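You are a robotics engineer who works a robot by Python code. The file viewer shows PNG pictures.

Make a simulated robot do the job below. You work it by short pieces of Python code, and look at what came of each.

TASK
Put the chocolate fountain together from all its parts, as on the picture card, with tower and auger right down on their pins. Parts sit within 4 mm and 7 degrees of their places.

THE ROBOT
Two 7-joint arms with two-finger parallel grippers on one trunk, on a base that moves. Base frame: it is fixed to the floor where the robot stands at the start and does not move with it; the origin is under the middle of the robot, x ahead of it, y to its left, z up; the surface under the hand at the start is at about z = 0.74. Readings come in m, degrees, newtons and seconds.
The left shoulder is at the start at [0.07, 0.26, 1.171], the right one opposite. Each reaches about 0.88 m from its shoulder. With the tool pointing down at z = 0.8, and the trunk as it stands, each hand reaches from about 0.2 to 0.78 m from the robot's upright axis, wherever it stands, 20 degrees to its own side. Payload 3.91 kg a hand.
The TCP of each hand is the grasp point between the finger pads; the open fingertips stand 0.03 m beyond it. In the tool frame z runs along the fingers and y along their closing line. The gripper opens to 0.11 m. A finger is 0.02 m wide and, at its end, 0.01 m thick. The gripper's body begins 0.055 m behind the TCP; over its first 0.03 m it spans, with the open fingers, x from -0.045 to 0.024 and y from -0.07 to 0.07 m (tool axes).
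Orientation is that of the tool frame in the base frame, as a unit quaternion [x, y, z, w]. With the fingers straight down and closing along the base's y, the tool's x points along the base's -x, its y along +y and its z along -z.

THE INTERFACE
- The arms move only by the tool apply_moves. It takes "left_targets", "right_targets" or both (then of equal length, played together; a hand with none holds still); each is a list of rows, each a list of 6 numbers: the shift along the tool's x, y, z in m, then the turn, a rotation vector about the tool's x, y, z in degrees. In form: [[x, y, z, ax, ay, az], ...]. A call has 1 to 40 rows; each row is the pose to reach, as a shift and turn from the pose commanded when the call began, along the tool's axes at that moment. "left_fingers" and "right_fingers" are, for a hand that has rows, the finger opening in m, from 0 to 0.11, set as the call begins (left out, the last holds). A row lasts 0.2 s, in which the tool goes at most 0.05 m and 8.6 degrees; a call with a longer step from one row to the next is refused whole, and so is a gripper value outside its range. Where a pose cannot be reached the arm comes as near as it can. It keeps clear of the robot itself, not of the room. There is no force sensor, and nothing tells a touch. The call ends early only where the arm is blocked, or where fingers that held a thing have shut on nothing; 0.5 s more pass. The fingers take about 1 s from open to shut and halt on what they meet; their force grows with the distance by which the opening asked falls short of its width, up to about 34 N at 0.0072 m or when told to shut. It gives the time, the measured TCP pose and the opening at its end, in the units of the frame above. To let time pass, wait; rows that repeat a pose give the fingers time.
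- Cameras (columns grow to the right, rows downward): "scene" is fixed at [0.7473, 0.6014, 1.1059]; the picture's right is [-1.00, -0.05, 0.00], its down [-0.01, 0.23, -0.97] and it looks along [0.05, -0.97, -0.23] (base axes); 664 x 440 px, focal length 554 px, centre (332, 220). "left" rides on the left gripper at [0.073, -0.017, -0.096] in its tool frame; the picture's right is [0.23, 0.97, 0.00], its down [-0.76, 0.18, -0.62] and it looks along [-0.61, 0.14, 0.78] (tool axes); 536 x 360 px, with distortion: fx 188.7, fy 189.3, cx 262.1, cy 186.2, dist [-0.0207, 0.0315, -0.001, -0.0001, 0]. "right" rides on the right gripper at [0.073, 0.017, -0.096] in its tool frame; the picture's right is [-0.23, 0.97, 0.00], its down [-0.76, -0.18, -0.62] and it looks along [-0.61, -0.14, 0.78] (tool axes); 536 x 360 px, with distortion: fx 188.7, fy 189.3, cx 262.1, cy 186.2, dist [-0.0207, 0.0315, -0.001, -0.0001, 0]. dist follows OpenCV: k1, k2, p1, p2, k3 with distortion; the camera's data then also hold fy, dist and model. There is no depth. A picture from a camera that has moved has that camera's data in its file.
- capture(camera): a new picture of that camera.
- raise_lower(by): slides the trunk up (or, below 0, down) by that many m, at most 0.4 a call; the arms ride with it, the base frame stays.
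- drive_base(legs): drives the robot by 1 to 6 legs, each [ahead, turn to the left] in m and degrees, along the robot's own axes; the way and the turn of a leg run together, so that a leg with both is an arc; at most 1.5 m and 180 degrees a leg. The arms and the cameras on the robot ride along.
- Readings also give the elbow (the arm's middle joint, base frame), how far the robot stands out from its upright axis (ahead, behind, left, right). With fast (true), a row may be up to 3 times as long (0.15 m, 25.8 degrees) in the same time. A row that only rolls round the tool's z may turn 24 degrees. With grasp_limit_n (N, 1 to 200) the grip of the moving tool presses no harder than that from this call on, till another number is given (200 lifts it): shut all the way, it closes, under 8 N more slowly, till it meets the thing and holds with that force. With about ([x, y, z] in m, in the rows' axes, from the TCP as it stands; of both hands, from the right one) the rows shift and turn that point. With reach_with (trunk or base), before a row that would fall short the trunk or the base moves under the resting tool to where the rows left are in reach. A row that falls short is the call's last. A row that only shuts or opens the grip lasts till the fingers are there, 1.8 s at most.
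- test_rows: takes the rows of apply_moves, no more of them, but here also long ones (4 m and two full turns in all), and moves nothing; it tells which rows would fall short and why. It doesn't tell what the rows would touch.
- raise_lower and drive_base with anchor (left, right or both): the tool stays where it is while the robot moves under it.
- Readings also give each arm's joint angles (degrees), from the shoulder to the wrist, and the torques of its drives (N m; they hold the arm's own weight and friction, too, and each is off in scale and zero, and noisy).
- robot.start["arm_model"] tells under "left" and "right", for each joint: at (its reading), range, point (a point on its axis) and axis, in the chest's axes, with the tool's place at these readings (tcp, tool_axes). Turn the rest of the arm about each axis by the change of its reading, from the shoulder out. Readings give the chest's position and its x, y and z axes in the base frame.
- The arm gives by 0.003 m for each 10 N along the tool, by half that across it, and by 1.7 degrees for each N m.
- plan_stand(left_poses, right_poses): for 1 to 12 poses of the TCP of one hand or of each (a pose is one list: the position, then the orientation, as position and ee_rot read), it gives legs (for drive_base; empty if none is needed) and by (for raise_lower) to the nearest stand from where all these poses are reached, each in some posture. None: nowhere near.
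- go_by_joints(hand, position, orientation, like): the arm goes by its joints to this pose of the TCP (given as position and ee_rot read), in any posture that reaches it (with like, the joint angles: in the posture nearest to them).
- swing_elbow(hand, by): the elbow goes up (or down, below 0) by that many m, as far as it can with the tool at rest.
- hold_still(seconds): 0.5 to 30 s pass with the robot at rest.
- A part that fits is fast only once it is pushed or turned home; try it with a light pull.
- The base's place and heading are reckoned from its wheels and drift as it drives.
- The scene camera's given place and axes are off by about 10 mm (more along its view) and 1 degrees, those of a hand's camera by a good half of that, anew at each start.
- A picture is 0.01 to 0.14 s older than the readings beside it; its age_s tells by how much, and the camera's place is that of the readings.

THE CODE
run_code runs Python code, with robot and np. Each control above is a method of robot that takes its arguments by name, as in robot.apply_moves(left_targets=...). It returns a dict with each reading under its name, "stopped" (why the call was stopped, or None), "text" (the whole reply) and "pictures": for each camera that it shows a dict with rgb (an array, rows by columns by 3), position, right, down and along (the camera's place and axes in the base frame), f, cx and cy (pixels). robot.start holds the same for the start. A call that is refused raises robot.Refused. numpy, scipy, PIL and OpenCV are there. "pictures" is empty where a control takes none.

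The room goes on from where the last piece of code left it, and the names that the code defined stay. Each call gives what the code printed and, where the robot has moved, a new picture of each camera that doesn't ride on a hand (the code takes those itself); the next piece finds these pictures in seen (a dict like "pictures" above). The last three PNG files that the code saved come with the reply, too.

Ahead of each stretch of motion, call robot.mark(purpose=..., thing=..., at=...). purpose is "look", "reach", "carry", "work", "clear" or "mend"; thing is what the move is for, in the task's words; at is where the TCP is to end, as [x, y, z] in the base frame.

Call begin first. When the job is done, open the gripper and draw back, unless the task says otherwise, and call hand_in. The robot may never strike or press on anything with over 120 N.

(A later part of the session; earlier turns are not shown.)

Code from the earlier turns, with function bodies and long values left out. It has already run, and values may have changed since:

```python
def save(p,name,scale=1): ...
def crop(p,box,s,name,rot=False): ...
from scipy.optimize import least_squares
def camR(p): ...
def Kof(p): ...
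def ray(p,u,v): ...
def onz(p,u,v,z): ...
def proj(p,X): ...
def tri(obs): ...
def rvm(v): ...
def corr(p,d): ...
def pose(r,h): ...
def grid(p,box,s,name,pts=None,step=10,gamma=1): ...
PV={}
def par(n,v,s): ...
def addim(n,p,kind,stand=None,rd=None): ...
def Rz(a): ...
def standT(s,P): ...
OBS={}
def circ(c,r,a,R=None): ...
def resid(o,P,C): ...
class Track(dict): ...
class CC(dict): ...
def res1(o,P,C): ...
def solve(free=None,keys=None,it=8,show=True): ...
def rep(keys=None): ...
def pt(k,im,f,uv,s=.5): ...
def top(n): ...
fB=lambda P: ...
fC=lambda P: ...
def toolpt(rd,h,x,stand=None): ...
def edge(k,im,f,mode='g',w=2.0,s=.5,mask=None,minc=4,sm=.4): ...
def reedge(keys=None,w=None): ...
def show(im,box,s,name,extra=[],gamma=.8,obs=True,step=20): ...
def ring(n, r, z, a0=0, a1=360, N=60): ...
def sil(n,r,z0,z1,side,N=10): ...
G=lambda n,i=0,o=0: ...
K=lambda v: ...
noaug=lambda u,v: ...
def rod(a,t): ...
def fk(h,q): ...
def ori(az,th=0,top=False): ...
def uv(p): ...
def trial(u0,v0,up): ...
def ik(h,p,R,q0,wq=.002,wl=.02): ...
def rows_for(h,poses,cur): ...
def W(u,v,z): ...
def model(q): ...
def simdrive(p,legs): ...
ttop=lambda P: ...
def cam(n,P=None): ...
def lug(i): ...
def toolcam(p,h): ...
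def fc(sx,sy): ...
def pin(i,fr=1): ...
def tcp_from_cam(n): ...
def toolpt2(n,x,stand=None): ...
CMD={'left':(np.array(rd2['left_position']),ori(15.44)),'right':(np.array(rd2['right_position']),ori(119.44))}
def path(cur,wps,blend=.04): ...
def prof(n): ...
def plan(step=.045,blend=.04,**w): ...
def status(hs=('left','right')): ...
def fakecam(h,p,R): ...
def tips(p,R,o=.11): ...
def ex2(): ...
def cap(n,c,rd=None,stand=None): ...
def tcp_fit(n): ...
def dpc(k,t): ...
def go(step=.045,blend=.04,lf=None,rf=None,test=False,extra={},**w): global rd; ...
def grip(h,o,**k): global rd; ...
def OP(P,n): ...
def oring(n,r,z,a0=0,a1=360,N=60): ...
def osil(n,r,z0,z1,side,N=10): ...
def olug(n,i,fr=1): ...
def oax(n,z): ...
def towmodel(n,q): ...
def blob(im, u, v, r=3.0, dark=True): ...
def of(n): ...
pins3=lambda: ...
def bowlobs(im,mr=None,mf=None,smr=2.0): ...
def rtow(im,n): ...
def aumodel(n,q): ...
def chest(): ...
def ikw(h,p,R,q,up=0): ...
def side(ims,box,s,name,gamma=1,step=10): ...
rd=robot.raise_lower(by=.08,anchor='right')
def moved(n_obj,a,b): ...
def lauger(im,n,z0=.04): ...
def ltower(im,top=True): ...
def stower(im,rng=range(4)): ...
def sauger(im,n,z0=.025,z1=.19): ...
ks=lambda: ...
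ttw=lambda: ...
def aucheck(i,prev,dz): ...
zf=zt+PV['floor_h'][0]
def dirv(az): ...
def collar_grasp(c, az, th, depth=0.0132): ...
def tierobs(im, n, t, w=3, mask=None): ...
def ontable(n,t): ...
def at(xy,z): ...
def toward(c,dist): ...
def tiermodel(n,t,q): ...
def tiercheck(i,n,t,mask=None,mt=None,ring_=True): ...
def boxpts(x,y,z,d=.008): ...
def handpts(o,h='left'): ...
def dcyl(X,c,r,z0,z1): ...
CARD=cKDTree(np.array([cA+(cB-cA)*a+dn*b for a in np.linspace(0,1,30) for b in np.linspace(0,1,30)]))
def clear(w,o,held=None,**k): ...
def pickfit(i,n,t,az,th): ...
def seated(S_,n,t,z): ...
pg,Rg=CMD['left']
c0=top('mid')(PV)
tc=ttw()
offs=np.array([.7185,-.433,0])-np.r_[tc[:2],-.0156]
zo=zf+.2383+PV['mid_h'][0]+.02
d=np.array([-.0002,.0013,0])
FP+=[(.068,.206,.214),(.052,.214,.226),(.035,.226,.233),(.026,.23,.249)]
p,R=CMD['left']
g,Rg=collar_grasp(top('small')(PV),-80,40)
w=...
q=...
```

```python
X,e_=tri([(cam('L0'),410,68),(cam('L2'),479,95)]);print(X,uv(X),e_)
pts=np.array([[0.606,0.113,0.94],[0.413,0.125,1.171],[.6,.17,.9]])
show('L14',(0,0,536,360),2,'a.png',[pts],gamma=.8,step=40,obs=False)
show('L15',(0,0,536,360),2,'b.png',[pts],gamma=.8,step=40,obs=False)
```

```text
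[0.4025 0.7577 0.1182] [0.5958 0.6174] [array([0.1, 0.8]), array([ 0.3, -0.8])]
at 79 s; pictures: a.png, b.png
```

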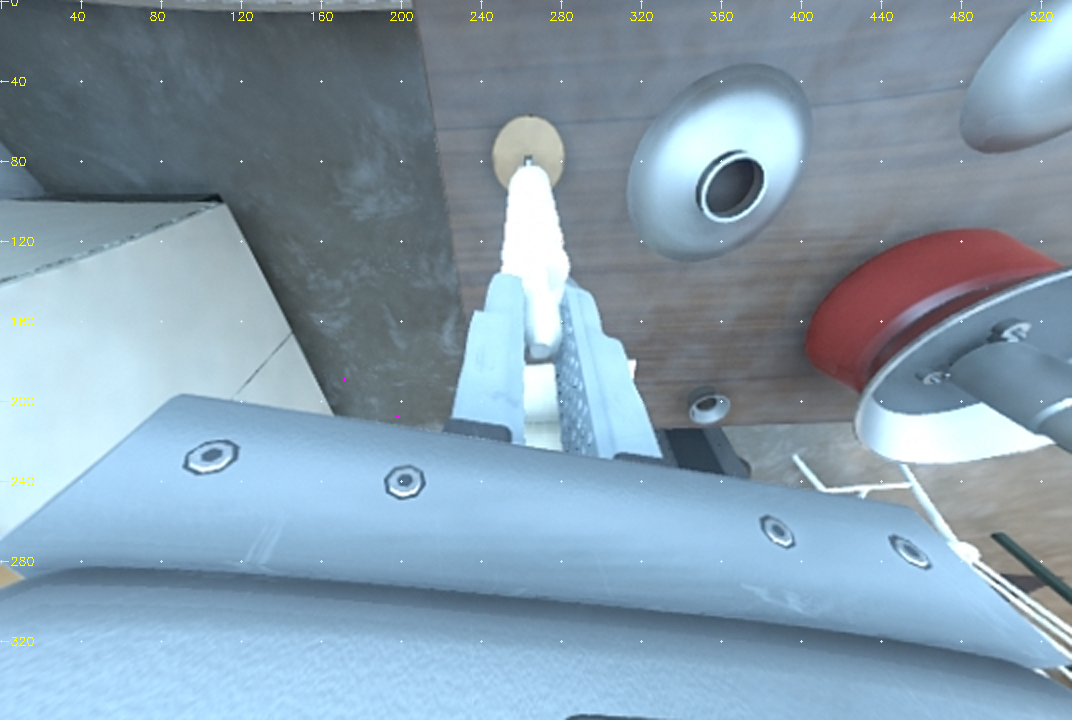

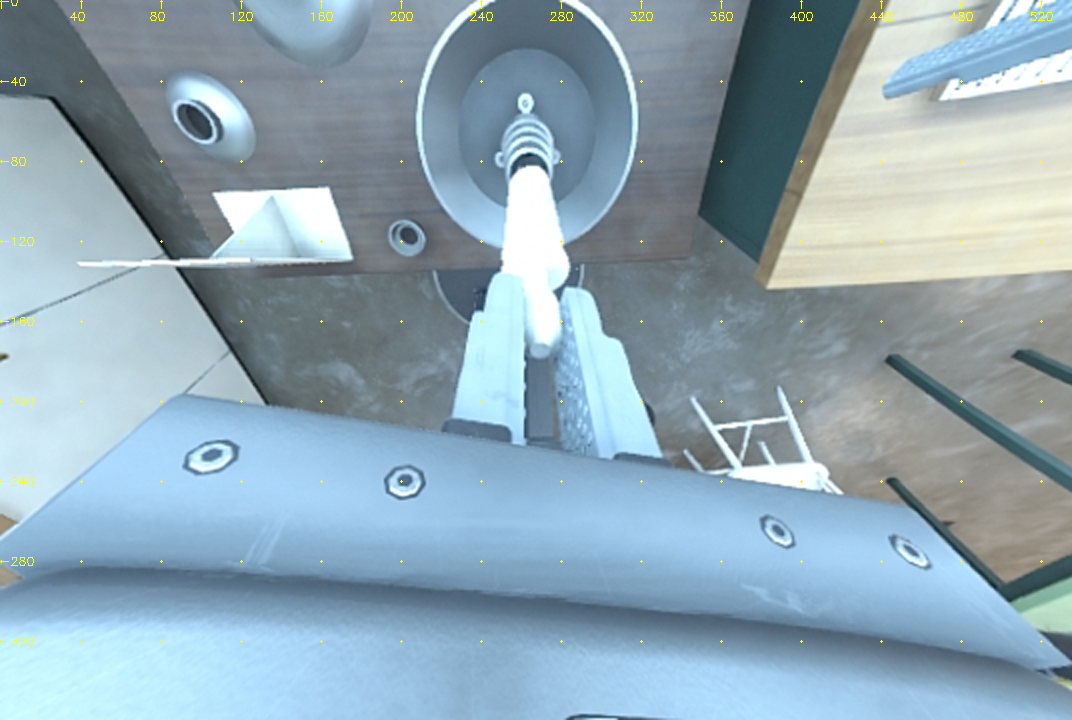

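```python
w[1]=(np.array([.68,-.11,.97]),ori(-78,42,True))
robot.mark(purpose='clear',thing='middle tier',at=list(map(float,w[0][0])))
grip('left',.075)
robot.mark(purpose='reach',thing='small tier',at=list(map(float,g)))
go(left=w,blend=.03,step=.04)
cap('L28','left',rd);cap('S28','scene',rd)
e=pickfit(28,'sm0','small',-80,40)
seated('S28','lg','large',.103);seated('S28','md','mid',.147)
show('S28',(300,90,440,230),6,'b.png',tiermodel('lg','large',cam('S28'))+tiermodel('md','mid',cam('S28')),gamma=.8)
```

```text
t 79.8 left [ 0.7173 -0.4329  1.0021] err mm [-1.  -1.2 -0.3] deg [ 0.3   0.07 -0.15] open 0.075 
  q [92.1, 20.6, -111.5, 124.3, -21.8, -26.1, -80.4] tq [16.29, 0.51, 9.42, -0.02, 1.81, -0.17, -0.3] elb [0.6168, -0.0274, 1.2523] chest [0.2983, -0.4968, 1.2507]
t 83.6 left [ 0.6282 -0.0051  0.7945] err mm [1.1 1.  0.6] deg [-0.07 -0.12 -0.12] open 0.075 
  q [77.6, 57.2, -125.7, 81.8, -26.9, 36.2, -153.7] tq [14.33, 2.45, 6.96, -1.03, 0.63, 0.5, -0.22] elb [0.4218, 0.1247, 1.1829] chest [0.2981, -0.4978, 1.2487]
L28 tcp by cam [ 0.6283 -0.0048  0.7932] vs cmd [ 1.2  1.3 -0.7] [-0.09 -0.08 -0.17]
small [ 0.6288 -0.0173] +- [0.0004 0.0005]
small_r [0.0211 0.0228 0.0505] +- [0.0001 0.0001 0.0002]
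wall [0.0018] +- [0.0001]
col_h [0.018] +- [0.0002]
n_L28 [ 0.     -0.0005 -0.0002  0.0368  0.0059  0.002 ] +- [0.0005 0.0005 0.0005 0.0942 0.0934 0.0999]
L28:ci n=72 mean -0.01 rms 0.10
L28:cb n=24 mean 0.03 rms 0.11
L28:sk n=28 mean -0.07 rms 0.32
to go [-1.5508 -1.4303 -1.5177] [-0.1029  1.7756  1.8949]
lg [ 0.727  -0.4462  0.9418 -0.1989  0.3648  0.    ] +- [0.0009 0.0005 0.0008 0.7352 0.5262 1.    ]
collar top over floor 0.10182005093677826
md [ 0.7266 -0.4462  0.9859  1.6637 -0.5505  0.    ] +- [0.0012 0.0005 0.0008 0.8813 0.6107 1.    ]
collar top over floor 0.14592817648719392
at 84 s; pictures: scene, a.png, b.png
```

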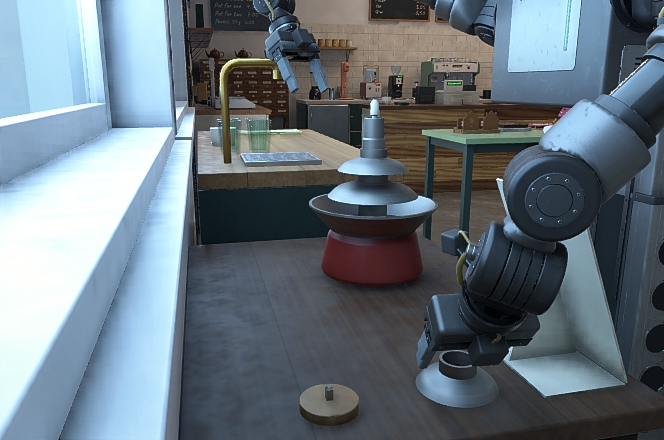

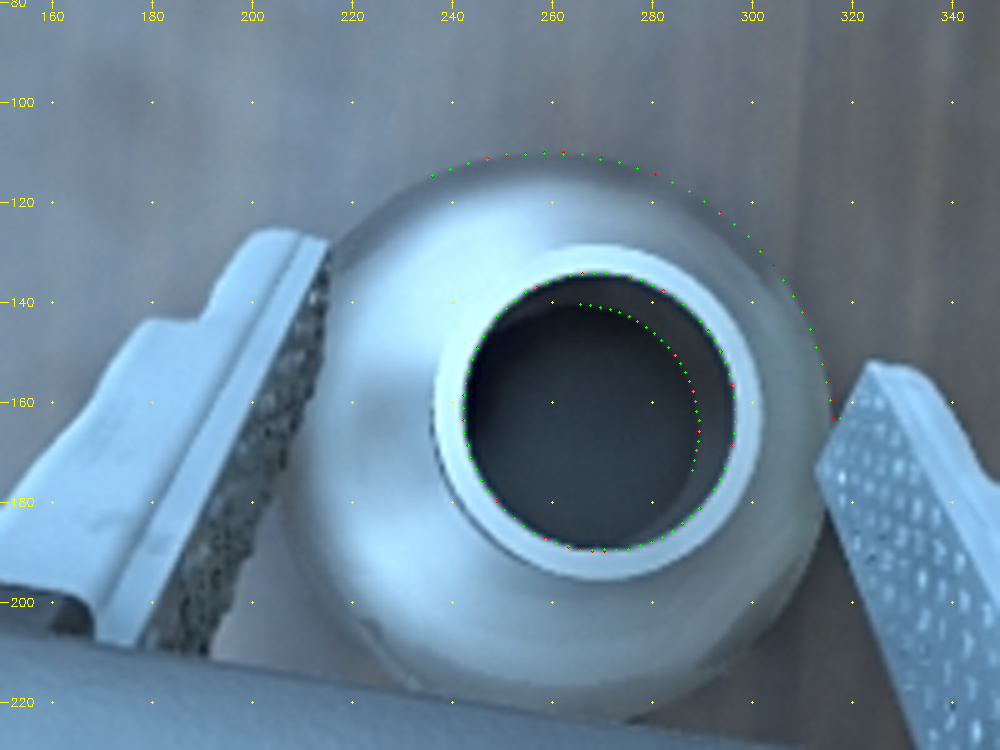

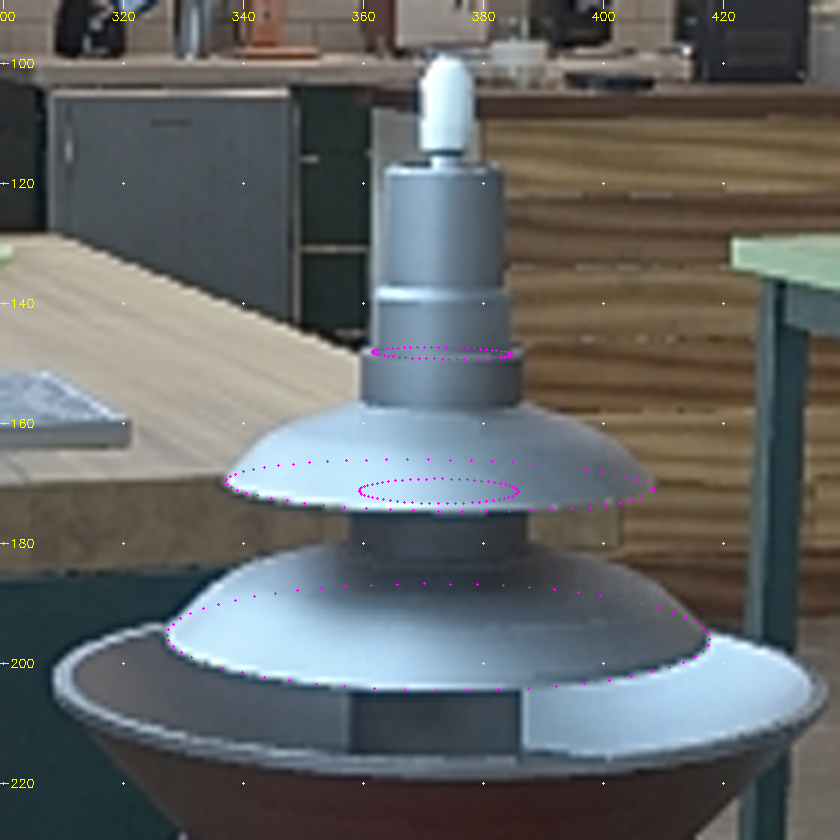

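```python
p,R=CMD['left'];go(left=[(p+e,R)],lf=0.0)
assert .041<rd['left_opening']<.047
pg,Rg0=CMD['left'];tc=ttw()
def over(z,az=-60,th=40,xy=None):
    p,R=collar_grasp(np.r_[tc[:2] if xy is None else xy,z],az,th);return p+[-.0008,.0007,.0013],R
zo=zf+.2383+PV['small_h'][0]+.02
w=[(pg+[.004,-.004,.09],Rg0),over(zo,-63,xy=np.array([.715,-.335])),over(zo),over(tc[2]+.0235)]
held=(circ(top('small')(PV)-[0,0,.036],.051,np.arange(0,360,10.))-pg)@Rg0
clear(w,.044,held,step=.034,blend=.03);go(test=True,left=w,step=.034,blend=.03);
```

```text
t 84.7 left [ 0.6272 -0.0073  0.7925] err mm [1.6 0.2 0.1] deg [-0.07 -0.12 -0.12] open 0.0444 
  q [77.3, 57.2, -125.6, 82.1, -26.6, 35.8, -153.5] tq [13.23, 2.01, 6.73, -1.83, 0.71, 0.6, -0.31] elb [0.4217, 0.124, 1.1823] chest [0.298, -0.4981, 1.2486]
[ 0.626 -0.008  0.806] fount 0.286 card 0.080 right 0.612 umax 0.670 zmin 0.753
[ 0.627 -0.009  0.832] fount 0.277 card 0.070 right 0.604 umax 0.671 zmin 0.779
[ 0.629 -0.012  0.864] fount 0.265 card 0.058 right 0.595 umax 0.672 zmin 0.811
[ 0.633 -0.025  0.891] fount 0.247 card 0.053 right 0.579 umax 0.671 zmin 0.839
[ 0.639 -0.048  0.913] fount 0.222 card 0.050 right 0.554 umax 0.669 zmin 0.861
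[ 0.645 -0.072  0.935] fount 0.197 card 0.049 right 0.528 umax 0.666 zmin 0.882
[ 0.651 -0.097  0.956] fount 0.173 card 0.048 right 0.503 umax 0.663 zmin 0.903
[ 0.658 -0.121  0.977] fount 0.152 card 0.053 right 0.472 umax 0.661 zmin 0.924
[ 0.664 -0.146  0.998] fount 0.136 card 0.065 right 0.441 umax 0.659 zmin 0.945
[ 0.67  -0.17   1.019] fount 0.127 card 0.065 right 0.411 umax 0.658 zmin 0.966
[ 0.676 -0.195  1.04 ] fount 0.126 card 0.076 right 0.381 umax 0.657 zmin 0.987
[ 0.683 -0.219  1.061] fount 0.116 card 0.096 right 0.352 umax 0.656 zmin 1.009
[ 0.689 -0.244  1.082] fount 0.108 card 0.120 right 0.323 umax 0.654 zmin 1.030
[ 0.695 -0.268  1.104] fount 0.101 card 0.147 right 0.296 umax 0.653 zmin 1.051
[ 0.701 -0.293  1.125] fount 0.081 card 0.176 right 0.269 umax 0.652 zmin 1.072
[ 0.707 -0.319  1.143] fount 0.061 card 0.204 right 0.243 umax 0.650 zmin 1.090
[ 0.712 -0.348  1.152] fount 0.036 card 0.230 right 0.217 umax 0.645 zmin 1.099
[ 0.715 -0.381  1.152] fount 0.021 card 0.254 right 0.190 umax 0.639 zmin 1.099
[ 0.718 -0.413  1.151] fount 0.026 card 0.279 right 0.165 umax 0.633 zmin 1.099
[ 0.72  -0.432  1.138] fount 0.032 card 0.289 right 0.151 umax 0.629 zmin 1.085
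[ 0.721 -0.436  1.114] fount 0.014 card 0.283 right 0.153 umax 0.629 zmin 1.061
[ 0.721 -0.436  1.095] fount 0.012 card 0.271 right 0.158 umax 0.629 zmin 1.042
[ 0.721 -0.436  1.085] fount 0.012 card 0.265 right 0.162 umax 0.629 zmin 1.033
23 rows: every row is in reach
at 85 s; pictures: scene
```

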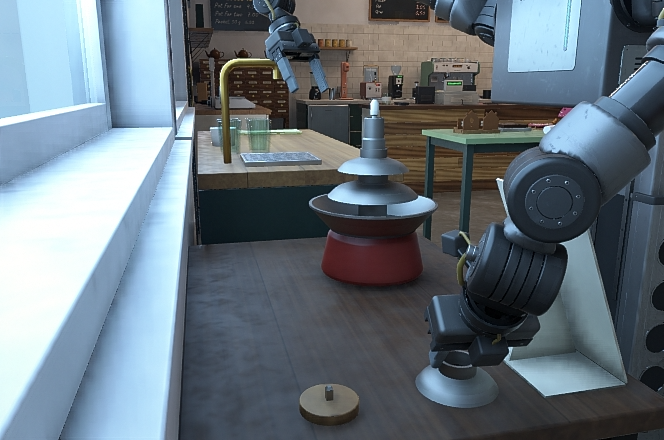

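```python
robot.mark(purpose='carry',thing='small tier',at=list(map(float,over(zf+.185)[0])))
go(left=w,step=.034,blend=.03,lf=0.0)
cap('L29','left',rd);cap('S29','scene',rd)
par('sm29',[*tc[:2],tc[2]+.0235,0,0,0],np.array([.004,.004,.004,1,1,1]))
q=cam('L29')
show('L29',(200,100,330,230),8,'a.png',tiermodel('sm29','small',q)+[oring('tw',G('tow_rt'),G('tow_z',3))(PV,q)],gamma=1,step=10)
show('S29',(335,85,415,150),10,'b.png',tiermodel('sm29','small',cam('S29')),gamma=.8)
```

```text
t 89.7 left [ 0.7191 -0.438   1.0831] err mm [-1.7 -1.7 -2.3] deg [-0.01  0.24 -0.35] open 0.0444 
  q [107.1, 15.7, -103.2, 124.2, -39.8, -12.5, -58.9] tq [16.65, 0.21, 9.47, -2.82, 1.41, -0.62, -0.26] elb [0.621, -0.0605, 1.3517] chest [0.2964, -0.4981, 1.2513]
L29 tcp by cam [ 0.7206 -0.4375  1.0849] vs cmd [-0.1 -1.1 -0.5] [-0.09  0.21 -0.29]
at 90 s; pictures: scene, a.png, b.png
```

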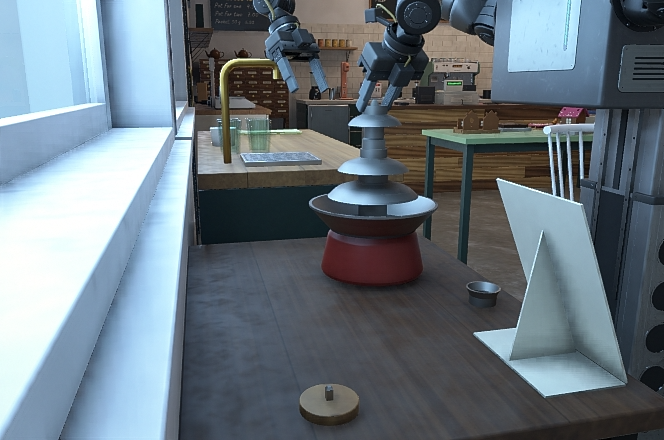

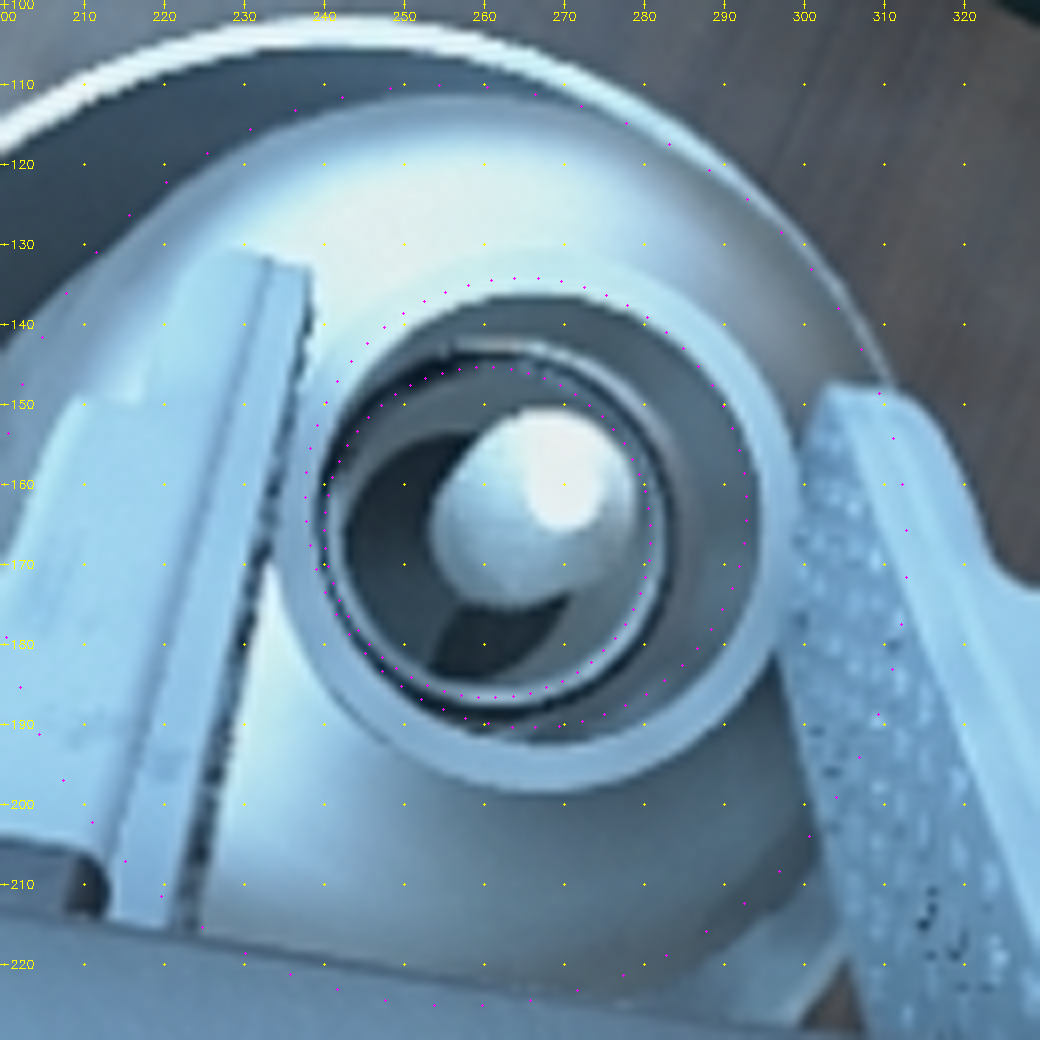

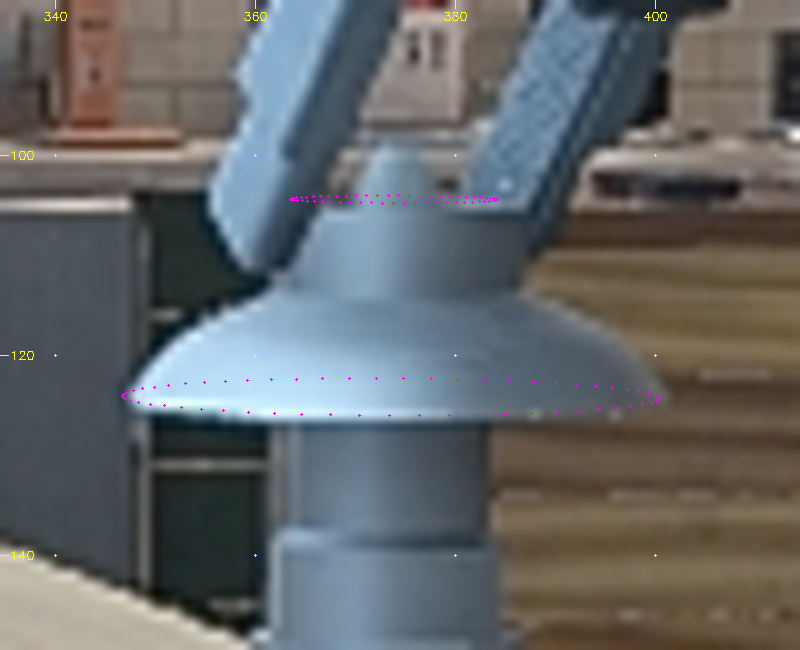

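```python
n='sm29';t='small'
edge('ci','L29',oring(n,lambda P:P['small_r'][0]-P['wall'][0],K(0),N=72),'g',3.5,minc=8,s=.4)
edge('tt','L29',oring('tw',G('tow_rt'),G('tow_z',3)),'r',1.5,sm=.9,mask=lambda u,v:v>156,s=.4)
edge('sk','S29',oring(n,G('small_r',2),lambda P:-P['small_h'][0],-80,80,50),'g',2,minc=4)
edge('sk','L29',oring(n,G('small_r',2),lambda P:-P['small_h'][0]+.001,100,190,30),'g',2.5,minc=3,s=.7)
edge('rim','L29',ring('bowl',G('bowl_r'),G('bowl_h'),N=120),'r',2.5,sm=1.5,mask=lambda u,v:v<140 and u<275,minc=1.5)
solve(free=[n,'n_L29'],keys=of(['L29','S29']),show=False);reedge(of(['L29','S29']),1.3);solve(free=[n,'n_L29'],keys=of(['L29','S29']));rep(of(['L29','S29']))
e=PV[n][:3]-ttw();print(e*1e3)
show('L29',(180,90,330,230),6,'a.png',gamma=1,step=10)
```

```text
n_L29 [-0.001   0.0001  0.0003  0.0083  0.049  -0.0024] +- [0.0003 0.0003 0.0004 0.0687 0.0796 0.0994]
sm29 [ 0.7257 -0.4452  1.0678 -1.2594 -0.5756 -0.    ] +- [0.0002 0.0002 0.0003 0.313  0.3234 1.    ]
L29:ci n=72 mean 0.14 rms 0.27
L29:tt n=36 mean -0.11 rms 0.17
S29:sk n=46 mean 0.07 rms 0.36
L29:sk n=20 mean -0.10 rms 0.63
L29:rim n=28 mean -0.01 rms 0.20
[-1.1492  1.0526 23.3941]
at 90 s; pictures: a.png
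```

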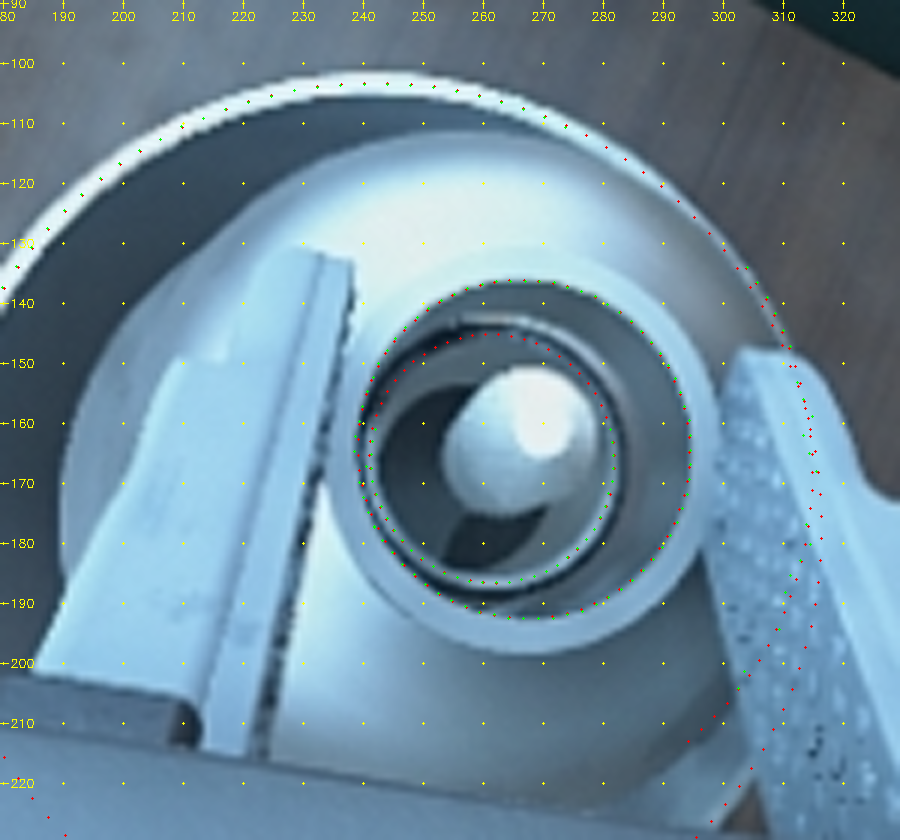

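```python
p,R=CMD['left'];d=np.array([.0009,-.0008,0]);z0=tcp_from_cam('L29')[0][2];tq=np.array(rd['left_joint torques'])
go(left=[(p+d+[0,0,-.002],R),(p+d+[0,0,-.012],R)],step=.005,blend=.001,lf=0.0)
cap('L30','left',rd);print('went down',(z0-tcp_from_cam('L30')[0][2])*1e3,np.array(rd['left_joint torques'])-tq)
side(['L29','L30'],(215,115,315,215),6,'a.png',1,20)
```

```text
t 90.8 left [ 0.7215 -0.4385  1.074 ] err mm [-0.2 -1.4  0.6] deg [-0.1   0.3  -0.39] open 0.0444 
  q [105.6, 15.4, -103.8, 123.7, -39.4, -13.6, -60.1] tq [16.83, 0.19, 9.92, -3.09, 1.38, -0.6, -0.24] elb [0.6225, -0.0645, 1.3405] chest [0.2964, -0.498, 1.2513]
L30 tcp by cam [ 0.7218 -0.4384  1.073 ] vs cmd [ 0.1 -1.3 -0.4] [-0.16  0.28 -0.29]
went down 11.866547819171291 [ 0.18 -0.02  0.45 -0.27 -0.03  0.02  0.02]
at 91 s; pictures: scene, a.png
```

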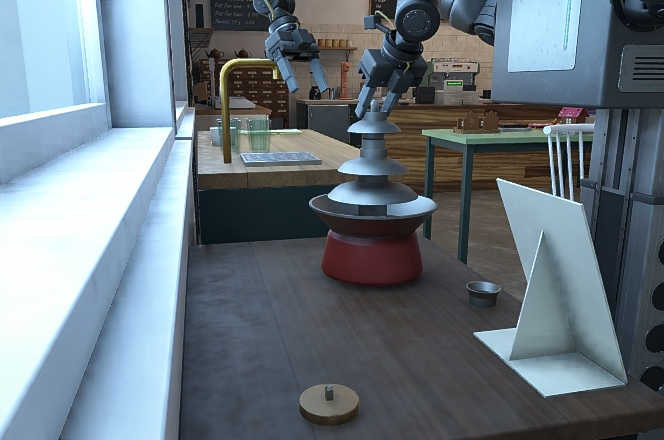

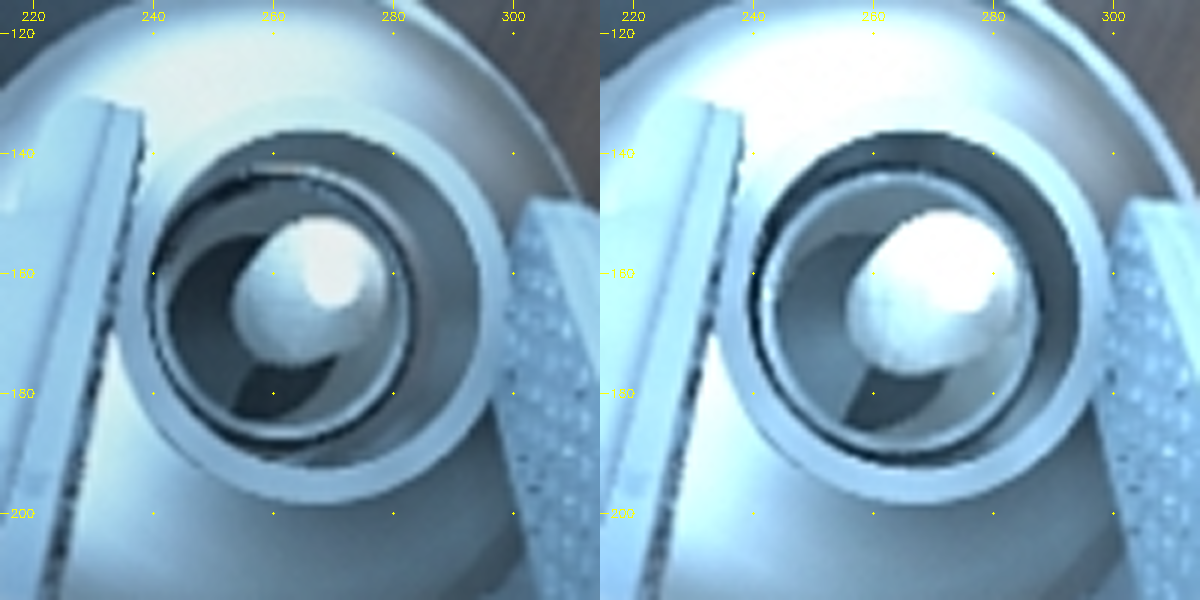

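```python
p,R=CMD['left']
go(left=[(p+[0,0,-.0325],R)],step=.011,blend=.001,lf=0.0)
cap('L31','left',rd);cap('S31','scene',rd);print('went down',(z0-tcp_from_cam('L31')[0][2])*1e3,np.array(rd['left_joint torques'])-tq)
seated('S31','sm','small',.184)
show('S31',(335,85,415,180),8,'b.png',tiermodel('sm','small',cam('S31')),gamma=.8)
FP+=[(.051,.248,.256),(.04,.256,.266),(.023,.26,.286)]
c,A=chest()
def chestd(X):
    Y=(X-c)@A;d=np.maximum(np.abs(Y-[.05,0,0])-[.17,.18,.16],0);return np.linalg.norm(d,axis=1).min()
for th in(0,15,30):
  for az in(-120,-100,-80,-60,-40,-20,0,20,40):
    g,Rg=collar_grasp(top('crown')(PV),az,th,.015);X=handpts(.085)@Rg.T+g
    q,e_,mg=ik('left',A.T@(g-c),A.T@Rg,np.array([75,20,-110,120,-50,-20,-60.+az+60]));pts=fk('left',q)[2]@A.T+c
    F=np.linspace(pts[3],pts[5],10)
    print(th,az,'fount %.3f card %.3f chest %.3f | forearm card %.3f fount %.3f'%(min(dcyl(X,PV['bowl'],*f) for f in FP),CARD.query(X)[0].min(),chestd(X),CARD.query(F)[0].min()-.05,min(dcyl(F,PV['bowl'],*f) for f in FP)-.05),np.round(q),'%.3f %.0f'%(e_,mg))
```

```text
t 92.3 left [ 0.721  -0.4369  1.0422] err mm [-0.7  0.2  1.3] deg [-0.48  0.02 -0.16] open 0.0444 
  q [100.9, 15.5, -105.5, 123.1, -38.0, -17.6, -64.1] tq [15.66, 0.33, 6.21, -0.91, -0.12, 0.07, -0.32] elb [0.6282, -0.0601, 1.311] chest [0.2961, -0.4985, 1.2514]
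L31 tcp by cam [ 0.722  -0.4368  1.0404] vs cmd [ 0.3  0.4 -0.5] [-0.44 -0.08 -0.13]
went down 44.471847126151154 [-0.99  0.12 -3.26  1.91 -1.53  0.69 -0.06]
sm [ 0.7268 -0.4462  1.0244 -0.5898  0.1576  0.    ] +- [0.0014 0.0005 0.0006 1.0346 0.7458 1.    ]
collar top over floor 0.18450001774276825
0 -120 fount 0.052 card 0.066 chest 0.080 | forearm card 0.032 fount 0.095 [  74.    9. -125.  124.  -66.  -34. -113.] 0.001 18
0 -100 fount 0.046 card 0.075 chest 0.081 | forearm card 0.033 fount 0.092 [  74.    9. -125.  124.  -66.  -33.  -93.] 0.001 18
0 -80 fount 0.015 card 0.078 chest 0.082 | forearm card 0.033 fount 0.090 [  74.    9. -125.  123.  -66.  -33.  -74.] 0.001 18
0 -60 fount -0.000 card 0.076 chest 0.083 | forearm card 0.033 fount 0.089 [  75.   10. -124.  123.  -66.  -32.  -55.] 0.001 18
0 -40 fount 0.006 card 0.073 chest 0.084 | forearm card 0.031 fount 0.088 [  75.   10. -124.  122.  -66.  -32.  -36.] 0.001 18
0 -20 fount 0.018 card 0.056 chest 0.085 | forearm card 0.028 fount 0.089 [  75.   11. -124.  122.  -65.  -32.  -17.] 0.001 19
0 0 fount 0.048 card 0.050 chest 0.085 | forearm card 0.025 fount 0.090 [  75.   12. -124.  122.  -65.  -32.    2.] 0.001 19
0 20 fount 0.046 card 0.050 chest 0.085 | forearm card 0.022 fount 0.092 [  75.   13. -124.  123.  -65.  -32.   22.] 0.001 19
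0 40 fount 0.051 card 0.042 chest 0.085 | forearm card 0.020 fount 0.095 [  75.   13. -124.  123.  -65.  -32.   42.] 0.001 19
15 -120 fount 0.055 card 0.034 chest 0.099 | forearm card -0.012 fount 0.104 [  68.   26. -113.  121.  -59.  -23. -137.] 0.000 23
15 -100 fount 0.057 card 0.028 chest 0.091 | forearm card -0.018 fount 0.115 [  65.   29. -110.  123.  -59.  -29. -120.] 0.001 21
15 -80 fount 0.042 card 0.033 chest 0.085 | forearm card -0.012 fount 0.125 [  62.   30. -108.  126.  -59.  -36. -102.] 0.001 18
15 -60 fount 0.039 card 0.041 chest 0.082 | forearm card -0.005 fount 0.131 [  61.   30. -109.  128.  -59.  -44.  -81.] 0.001 16
15 -40 fount 0.047 card 0.042 chest 0.081 | forearm card -0.001 fount 0.133 [  63.   26. -114.  129.  -61.  -51.  -54.] 0.002 15
15 -20 fount 0.053 card 0.038 chest 0.081 | forearm card 0.004 fount 0.131 [  68.   17. -123.  129.  -65.  -55.  -19.] 0.003 15
15 0 fount 0.070 card 0.045 chest 0.083 | forearm card 0.025 fount 0.124 [  73.    6. -132.  129.  -69.  -54.   18.] 0.004 15
15 20 fount 0.062 card 0.051 chest 0.085 | forearm card 0.053 fount 0.114 [  76.   -3. -137.  128.  -72.  -49.   49.] 0.005 10
15 40 fount 0.055 card 0.052 chest 0.082 | forearm card 0.071 fount 0.102 [  78.   -7. -138.  126.  -74.  -42.   72.] 0.005 9
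30 -120 fount 0.063 card 0.004 chest 0.146 | forearm card -0.029 fount 0.115 [  65.   34. -108.  114.  -52.   -6. -153.] 0.001 19
30 -100 fount 0.076 card 0.004 chest 0.129 | forearm card -0.045 fount 0.140 [  56.   41.  -99.  119.  -50.  -16. -141.] 0.001 25
30 -80 fount 0.075 card 0.003 chest 0.112 | forearm card -0.018 fount 0.160 [  46.   45.  -90.  124.  -47.  -27. -130.] 0.001 20
30 -60 fount 0.081 card 0.010 chest 0.097 | forearm card 0.013 fount 0.172 [  35.   47.  -83.  128.  -43.  -41. -120.] 0.001 16
30 -40 fount 0.090 card 0.016 chest 0.088 | forearm card 0.045 fount 0.176 [  25.   46.  -76.  131.  -36.  -56. -112.] 0.001 13
30 -20 fount 0.093 card 0.028 chest 0.085 | forearm card 0.070 fount 0.171 [  13.   42.  -71.  132.  -17.  -72. -119.] 0.003 12
30 0 fount 0.095 card 0.044 chest 0.085 | forearm card 0.059 fount 0.160 [ 26.  35. -84. 132. -43. -88. -66.] 0.002 12
30 20 fount 0.079 card 0.054 chest 0.085 | forearm card 0.084 fount 0.112 [  74.  -16. -147.  126.  -84.  -54.   74.] 0.037 0
30 40 fount 0.064 card 0.057 chest 0.085 | forearm card 0.122 fount 0.097 [  75.  -23. -147.  123.  -84.  -39.   96.] 0.025 0
at 92 s; pictures: scene, b.png
```

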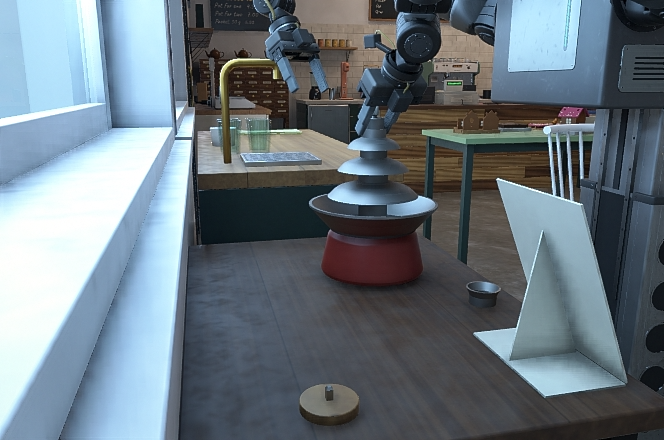

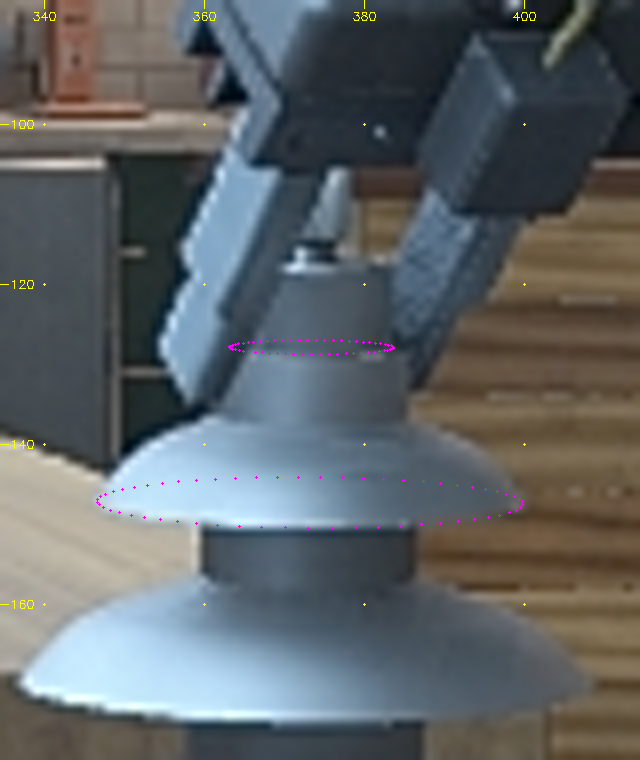

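```python
cr=top('crown')(PV)
for up in(0,.08,.14):
 c,A=chest();c=c+[0,0,up]
 for th,az in((0,-120),(0,-105),(-10,-110),(-20,-110),(-20,-130),(10,-115)):
  for q0 in ([75,10,-115,120,-66,-30,-110.],[80,5,-140,120,-50,-30,-100.]):
    Rg=ori(az,th,True);g=cr-Rg[:,2]*.015;X=handpts(.085)@Rg.T+g
    q,e_,mg=ik('left',A.T@(g-c),A.T@Rg,np.array(q0),wq=.01,wl=.005);pts=fk('left',q)[2]@A.T+c
    F=np.vstack([np.linspace(pts[3],pts[4],10),np.linspace(pts[4],pts[5],5)])
    print(up,th,az,'fount %.3f card %.3f chest %.3f | fore card %.3f fount %.3f'%(min(dcyl(X,PV['bowl'],*f) for f in FP),CARD.query(X)[0].min(),chestd(X),CARD.query(F)[0].min()-.05,min(dcyl(F,PV['bowl'],*f) for f in FP)-.05),np.round(q),'%.3f %.0f'%(e_,mg),np.round(pts[3],3))
```

```text
0 0 -120 fount 0.053 card 0.056 chest 0.082 | fore card 0.063 fount 0.097 [  73.   12. -123.  124.  -68.  -34. -115.] 0.000 16 [ 0.622 -0.084  1.127]
0 0 -120 fount 0.053 card 0.056 chest 0.082 | fore card 0.073 fount 0.097 [  81.    6. -135.  125.  -54.  -32. -113.] 0.000 12 [ 0.647 -0.116  1.17 ]
0 0 -105 fount 0.051 card 0.065 chest 0.082 | fore card 0.062 fount 0.097 [  73.   12. -122.  124.  -68.  -34. -100.] 0.000 16 [ 0.621 -0.083  1.125]
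0 0 -105 fount 0.051 card 0.065 chest 0.082 | fore card 0.073 fount 0.097 [  81.    6. -135.  124.  -55.  -32.  -99.] 0.000 12 [ 0.646 -0.114  1.168]
0 -10 -110 fount 0.045 card 0.072 chest 0.082 | fore card 0.097 fount 0.087 [  75.   -1. -129.  123.  -75.  -33.  -88.] 0.001 9 [ 0.649 -0.161  1.136]
0 -10 -110 fount 0.045 card 0.072 chest 0.082 | fore card 0.107 fount 0.088 [  81.   -6. -138.  124.  -65.  -32.  -86.] 0.001 9 [ 0.662 -0.19   1.168]
0 -20 -110 fount 0.042 card 0.071 chest 0.083 | fore card 0.133 fount 0.078 [  75.  -13. -136.  121.  -81.  -29.  -74.] 0.001 3 [ 0.657 -0.237  1.139]
0 -20 -110 fount 0.042 card 0.071 chest 0.083 | fore card 0.138 fount 0.078 [  79.  -17. -141.  121.  -74.  -28.  -73.] 0.001 6 [ 0.661 -0.26   1.16 ]
0 -20 -130 fount 0.056 card 0.061 chest 0.082 | fore card 0.130 fount 0.098 [  75.  -15. -140.  124.  -83.  -38.  -86.] 0.001 1 [ 0.655 -0.248  1.134]
0 -20 -130 fount 0.056 card 0.061 chest 0.082 | fore card 0.130 fount 0.098 [  78.  -18. -144.  125.  -76.  -37.  -85.] 0.001 3 [ 0.659 -0.27   1.153]
0 10 -115 fount 0.056 card 0.043 chest 0.091 | fore card 0.037 fount 0.104 [  71.   23. -117.  122.  -60.  -28. -127.] 0.000 22 [ 0.585 -0.025  1.118]
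0 10 -115 fount 0.056 card 0.043 chest 0.091 | fore card 0.038 fount 0.104 [  80.   16. -133.  123.  -44.  -26. -125.] 0.000 14 [ 0.62  -0.053  1.167]
0.08 0 -120 fount 0.053 card 0.056 chest 0.160 | fore card 0.060 fount 0.097 [  63.   14. -124.  110.  -59.  -38. -132.] 0.000 23 [ 0.591 -0.079  1.149]
0.08 0 -120 fount 0.053 card 0.056 chest 0.160 | fore card 0.074 fount 0.097 [  71.    6. -139.  111.  -46.  -34. -126.] 0.000 8 [ 0.627 -0.115  1.188]
0.08 0 -105 fount 0.051 card 0.065 chest 0.160 | fore card 0.057 fount 0.097 [  62.   15. -122.  110.  -60.  -38. -118.] 0.000 24 [ 0.586 -0.075  1.143]
0.08 0 -105 fount 0.051 card 0.065 chest 0.160 | fore card 0.073 fount 0.097 [  70.    7. -137.  111.  -48.  -34. -112.] 0.000 10 [ 0.623 -0.109  1.183]
0.08 -10 -110 fount 0.045 card 0.072 chest 0.160 | fore card 0.086 fount 0.088 [  63.    4. -128.  108.  -71.  -40. -105.] 0.000 13 [ 0.612 -0.139  1.144]
0.08 -10 -110 fount 0.045 card 0.072 chest 0.160 | fore card 0.107 fount 0.088 [  69.   -2. -139.  109.  -60.  -37. -101.] 0.000 8 [ 0.636 -0.172  1.177]
0.08 -20 -110 fount 0.042 card 0.071 chest 0.162 | fore card 0.117 fount 0.079 [  63.   -7. -135.  104.  -80.  -38.  -89.] 0.001 4 [ 0.624 -0.21   1.144]
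0.08 -20 -110 fount 0.042 card 0.071 chest 0.162 | fore card 0.138 fount 0.079 [  67.  -12. -143.  105.  -72.  -34.  -87.] 0.001 4 [ 0.636 -0.236  1.166]
0.08 -20 -130 fount 0.056 card 0.061 chest 0.160 | fore card 0.110 fount 0.096 [  63.   -7. -138.  108.  -80.  -47. -104.] 0.001 4 [ 0.621 -0.207  1.14 ]
0.08 -20 -130 fount 0.056 card 0.061 chest 0.160 | fore card 0.130 fount 0.097 [  66.  -12. -146.  109.  -72.  -43. -101.] 0.001 1 [ 0.634 -0.236  1.162]
0.08 10 -115 fount 0.056 card 0.043 chest 0.164 | fore card 0.033 fount 0.104 [  62.   22. -121.  109.  -50.  -29. -141.] 0.001 26 [ 0.565 -0.034  1.151]
0.08 10 -115 fount 0.056 card 0.043 chest 0.164 | fore card 0.036 fount 0.104 [  71.   14. -137.  110.  -36.  -26. -135.] 0.001 10 [ 0.607 -0.066  1.191]
0.14 0 -120 fount 0.053 card 0.056 chest 0.220 | fore card 0.064 fount 0.097 [  59.   12. -129.   98.  -48.  -36. -143.] 0.001 18 [ 0.577 -0.091  1.179]
0.14 0 -120 fount 0.053 card 0.056 chest 0.220 | fore card 0.073 fount 0.097 [  65.    5. -143.   99.  -38.  -32. -135.] 0.001 4 [ 0.612 -0.127  1.21 ]
0.14 0 -105 fount 0.051 card 0.065 chest 0.220 | fore card 0.060 fount 0.097 [  57.   14. -125.   98.  -50.  -38. -130.] 0.001 22 [ 0.568 -0.084  1.172]
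0.14 0 -105 fount 0.051 card 0.065 chest 0.220 | fore card 0.072 fount 0.097 [  64.    7. -140.   99.  -40.  -33. -121.] 0.000 7 [ 0.605 -0.118  1.204]
0.14 -10 -110 fount 0.045 card 0.072 chest 0.220 | fore card 0.087 fount 0.088 [  56.    6. -128.   96.  -62.  -43. -120.] 0.000 19 [ 0.584 -0.135  1.164]
0.14 -10 -110 fount 0.045 card 0.072 chest 0.220 | fore card 0.107 fount 0.088 [  62.   -1. -141.   97.  -53.  -37. -112.] 0.000 6 [ 0.613 -0.17   1.194]
0.14 -20 -110 fount 0.042 card 0.071 chest 0.221 | fore card 0.111 fount 0.076 [  54.   -3. -132.   91.  -75.  -44. -105.] 0.001 9 [ 0.589 -0.194  1.155]
0.14 -20 -110 fount 0.042 card 0.071 chest 0.221 | fore card 0.135 fount 0.079 [  59.   -9. -143.   92.  -67.  -38. -100.] 0.001 4 [ 0.609 -0.223  1.179]
0.14 -20 -130 fount 0.056 card 0.061 chest 0.220 | fore card 0.102 fount 0.096 [  55.   -2. -135.   95.  -71.  -52. -123.] 0.000 12 [ 0.587 -0.184  1.155]
0.14 -20 -130 fount 0.056 card 0.061 chest 0.220 | fore card 0.128 fount 0.097 [  59.   -9. -146.   96.  -64.  -46. -116.] 0.000 1 [ 0.608 -0.219  1.178]
0.14 10 -115 fount 0.056 card 0.043 chest 0.222 | fore card 0.032 fount 0.104 [  58.   19. -126.   97.  -40.  -27. -150.] 0.001 21 [ 0.558 -0.053  1.183]
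0.14 10 -115 fount 0.056 card 0.043 chest 0.222 | fore card 0.035 fount 0.104 [  65.   12. -141.   98.  -29.  -23. -141.] 0.001 6 [ 0.597 -0.084  1.214]
at 92 s; pictures: none, as the robot has not moved
```

```python
c,A=chest();qs=cam('S31')
s=least_squares(lambda v:np.r_[proj(qs,c+A@[v[0],-v[1],v[2]])[0]-[492,97],proj(qs,c+A@[v[0],v[1],v[2]])[0]-[586,108]],[.2,.17,-.15]);print(s.x,s.fun)
CF=s.x
def chestd(X):
    Y=(X-c)@A;d=np.maximum(np.abs(Y)-np.abs(CF),0);return np.linalg.norm(d,axis=1).min()
p,R=CMD['left'];Rg=ori(-108,0,True);g=cr+[0,0,.03-.014]
w=[(p-.06*dirv(-60)+[0,0,.03],R),(np.array([.605,-.305,1.03]),ori(-100,8,True)),(g+[.006,0,.13],Rg),(g,Rg)]
def armclear(w,**k):
    q=np.array(rd['left_joint angles'])
    for p_,R_ in plan(left=w,**k)['left']:
        q,e_,mg=ik('left',A.T@(p_-c),A.T@R_,q,wq=.01,wl=.005);pts=fk('left',q)[2]@A.T+c
        F=np.vstack([np.linspace(pts[3],pts[4],10),np.linspace(pts[4],pts[5],5)])
        print('chest %.3f fore card %.3f fount %.3f'%(chestd(handpts(.085)@R_.T+p_),CARD.query(F)[0].min()-.05,min(dcyl(F,PV['bowl'],*f) for f in FP)-.05),np.round(q))
clear(w,.082,step=.04,blend=.03);armclear(w,step=.04,blend=.03);go(test=True,left=w,step=.04,blend=.03);
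```

```text
[ 0.1397  0.1538 -0.18  ] [-0.1821  3.34    0.1372 -2.5163]
[ 0.715 -0.425  1.048] fount 0.013 card 0.229 right 0.194 umax 0.628 zmin 1.018
[ 0.701 -0.401  1.061] fount 0.028 card 0.219 right 0.216 umax 0.621 zmin 1.032
[ 0.686 -0.381  1.067] fount 0.043 card 0.205 right 0.238 umax 0.613 zmin 1.037
[ 0.675 -0.369  1.063] fount 0.049 card 0.194 right 0.252 umax 0.605 zmin 1.031
[ 0.663 -0.359  1.057] fount 0.051 card 0.182 right 0.266 umax 0.598 zmin 1.024
[ 0.652 -0.348  1.052] fount 0.052 card 0.171 right 0.274 umax 0.594 zmin 1.018
[ 0.64  -0.337  1.047] fount 0.057 card 0.161 right 0.279 umax 0.589 zmin 1.013
[ 0.628 -0.327  1.041] fount 0.064 card 0.152 right 0.287 umax 0.584 zmin 1.008
[ 0.617 -0.316  1.036] fount 0.075 card 0.143 right 0.297 umax 0.578 zmin 1.003
[ 0.604 -0.307  1.025] fount 0.082 card 0.126 right 0.309 umax 0.568 zmin 0.993
[ 0.588 -0.301  0.997] fount 0.085 card 0.109 right 0.324 umax 0.552 zmin 0.966
[ 0.57  -0.298  0.962] fount 0.064 card 0.087 right 0.341 umax 0.534 zmin 0.931
[ 0.553 -0.294  0.927] fount 0.056 card 0.077 right 0.358 umax 0.516 zmin 0.897
[ 0.544 -0.293  0.89 ] fount 0.056 card 0.072 right 0.372 umax 0.507 zmin 0.860
[ 0.542 -0.293  0.851] fount 0.053 card 0.067 right 0.384 umax 0.505 zmin 0.821
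[ 0.54  -0.293  0.817] fount 0.049 card 0.066 right 0.396 umax 0.504 zmin 0.787
[ 0.539 -0.293  0.795] fount 0.050 card 0.066 right 0.401 umax 0.503 zmin 0.765
[ 0.539 -0.293  0.784] fount 0.051 card 0.066 right 0.403 umax 0.502 zmin 0.754
chest 0.200 fore card 0.231 fount 0.129 [ 101.   17. -105.  125.  -39.  -17.  -64.]
chest 0.193 fore card 0.226 fount 0.158 [ 103.   22. -104.  129.  -41.  -16.  -63.]
chest 0.190 fore card 0.224 fount 0.180 [ 105.   25. -103.  132.  -43.  -13.  -65.]
chest 0.187 fore card 0.225 fount 0.186 [ 106.   25. -103.  132.  -45.   -9.  -68.]
chest 0.184 fore card 0.226 fount 0.189 [ 107.   25. -104.  133.  -48.   -5.  -72.]
chest 0.178 fore card 0.226 fount 0.191 [ 108.   24. -104.  133.  -50.   -2.  -76.]
chest 0.170 fore card 0.226 fount 0.192 [ 109.   23. -105.  134.  -53.    1.  -79.]
chest 0.162 fore card 0.225 fount 0.192 [ 110.   22. -106.  134.  -55.    3.  -82.]
chest 0.155 fore card 0.223 fount 0.191 [ 111.   20. -107.  135.  -57.    5.  -86.]
chest 0.145 fore card 0.215 fount 0.187 [ 111.   18. -109.  137.  -59.    5.  -88.]
chest 0.131 fore card 0.191 fount 0.179 [ 109.   15. -112.  139.  -60.   -1.  -88.]
chest 0.115 fore card 0.162 fount 0.174 [ 104.   12. -116.  141.  -61.   -8.  -87.]
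chest 0.107 fore card 0.137 fount 0.168 [ 100.    8. -120.  141.  -62.  -16.  -86.]
chest 0.107 fore card 0.112 fount 0.155 [  94.    6. -124.  139.  -63.  -22.  -87.]
chest 0.105 fore card 0.091 fount 0.140 [  88.    7. -127.  134.  -63.  -27.  -92.]
chest 0.106 fore card 0.079 fount 0.119 [  82.    8. -128.  130.  -63.  -30.  -96.]
chest 0.113 fore card 0.075 fount 0.104 [  78.    9. -128.  126.  -63.  -32. -100.]
chest 0.117 fore card 0.071 fount 0.098 [  76.   10. -127.  124.  -63.  -33. -102.]
18 rows: every row is in reach
at 92 s; pictures: scene
```

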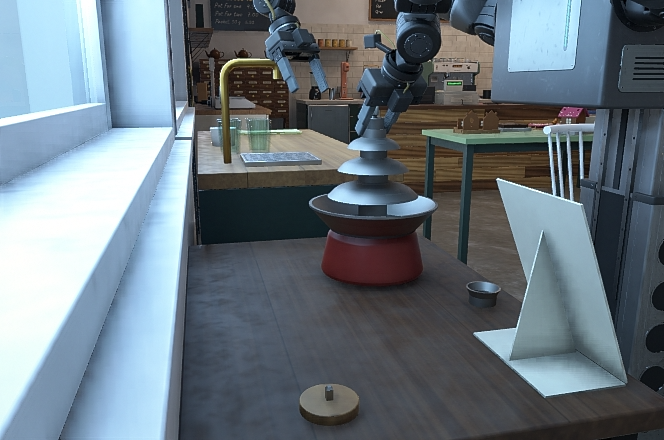

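```python
robot.mark(purpose='clear',thing='small tier',at=list(map(float,w[0][0])))
grip('left',.082)
robot.mark(purpose='reach',thing='crown',at=list(map(float,g)))
go(left=w,blend=.03,step=.04)
cap('L32','left',rd);cap('S32','scene',rd)
seated('S32','sm','small',.184)
q=cam('L32')
show('L32',(200,90,340,210),7,'a.png',[ring('crown',G('crown_r'),G('crown_h'))(PV,q),ring('crown',G('crown_r',2),K(0))(PV,q)],gamma=1,step=10)
show('S32',(300,85,540,320),4,'b.png',tiermodel('sm','small',cam('S32')),gamma=.8)
```

```text
t 93.1 left [ 0.7219 -0.4375  1.0392] err mm [ 0.2 -0.4 -1.7] deg [-0.02 -0.12 -0.13] open 0.0823 
  q [101.0, 15.1, -105.7, 123.1, -38.4, -17.7, -63.9] tq [17.2, -0.04, 9.35, -1.77, 1.26, -0.35, -0.27] elb [0.6315, -0.0657, 1.3133] chest [0.2962, -0.4983, 1.2513]
t 97.4 left [ 0.537  -0.2917  0.7865] err mm [-1.8  0.8  2.9] deg [ 0.19  0.13 -0.14] open 0.0823 
  q [76.2, 10.0, -126.7, 125.4, -64.3, -33.0, -101.4] tq [14.76, -0.64, 5.6, 3.07, 0.04, -0.08, -0.22] elb [0.6319, -0.0933, 1.1443] chest [0.2963, -0.4984, 1.2515]
L32 tcp by cam [ 0.537  -0.2906  0.7855] vs cmd [-1.7  1.9  1.9] [ 0.02  0.12 -0.11]
sm [ 0.7265 -0.4462  1.0241 -0.15   -0.0091  0.    ] +- [0.0014 0.0005 0.0006 1.0333 0.745  1.    ]
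collar top over floor 0.18416901337776515
at 97 s; pictures: scene, a.png, b.png
```

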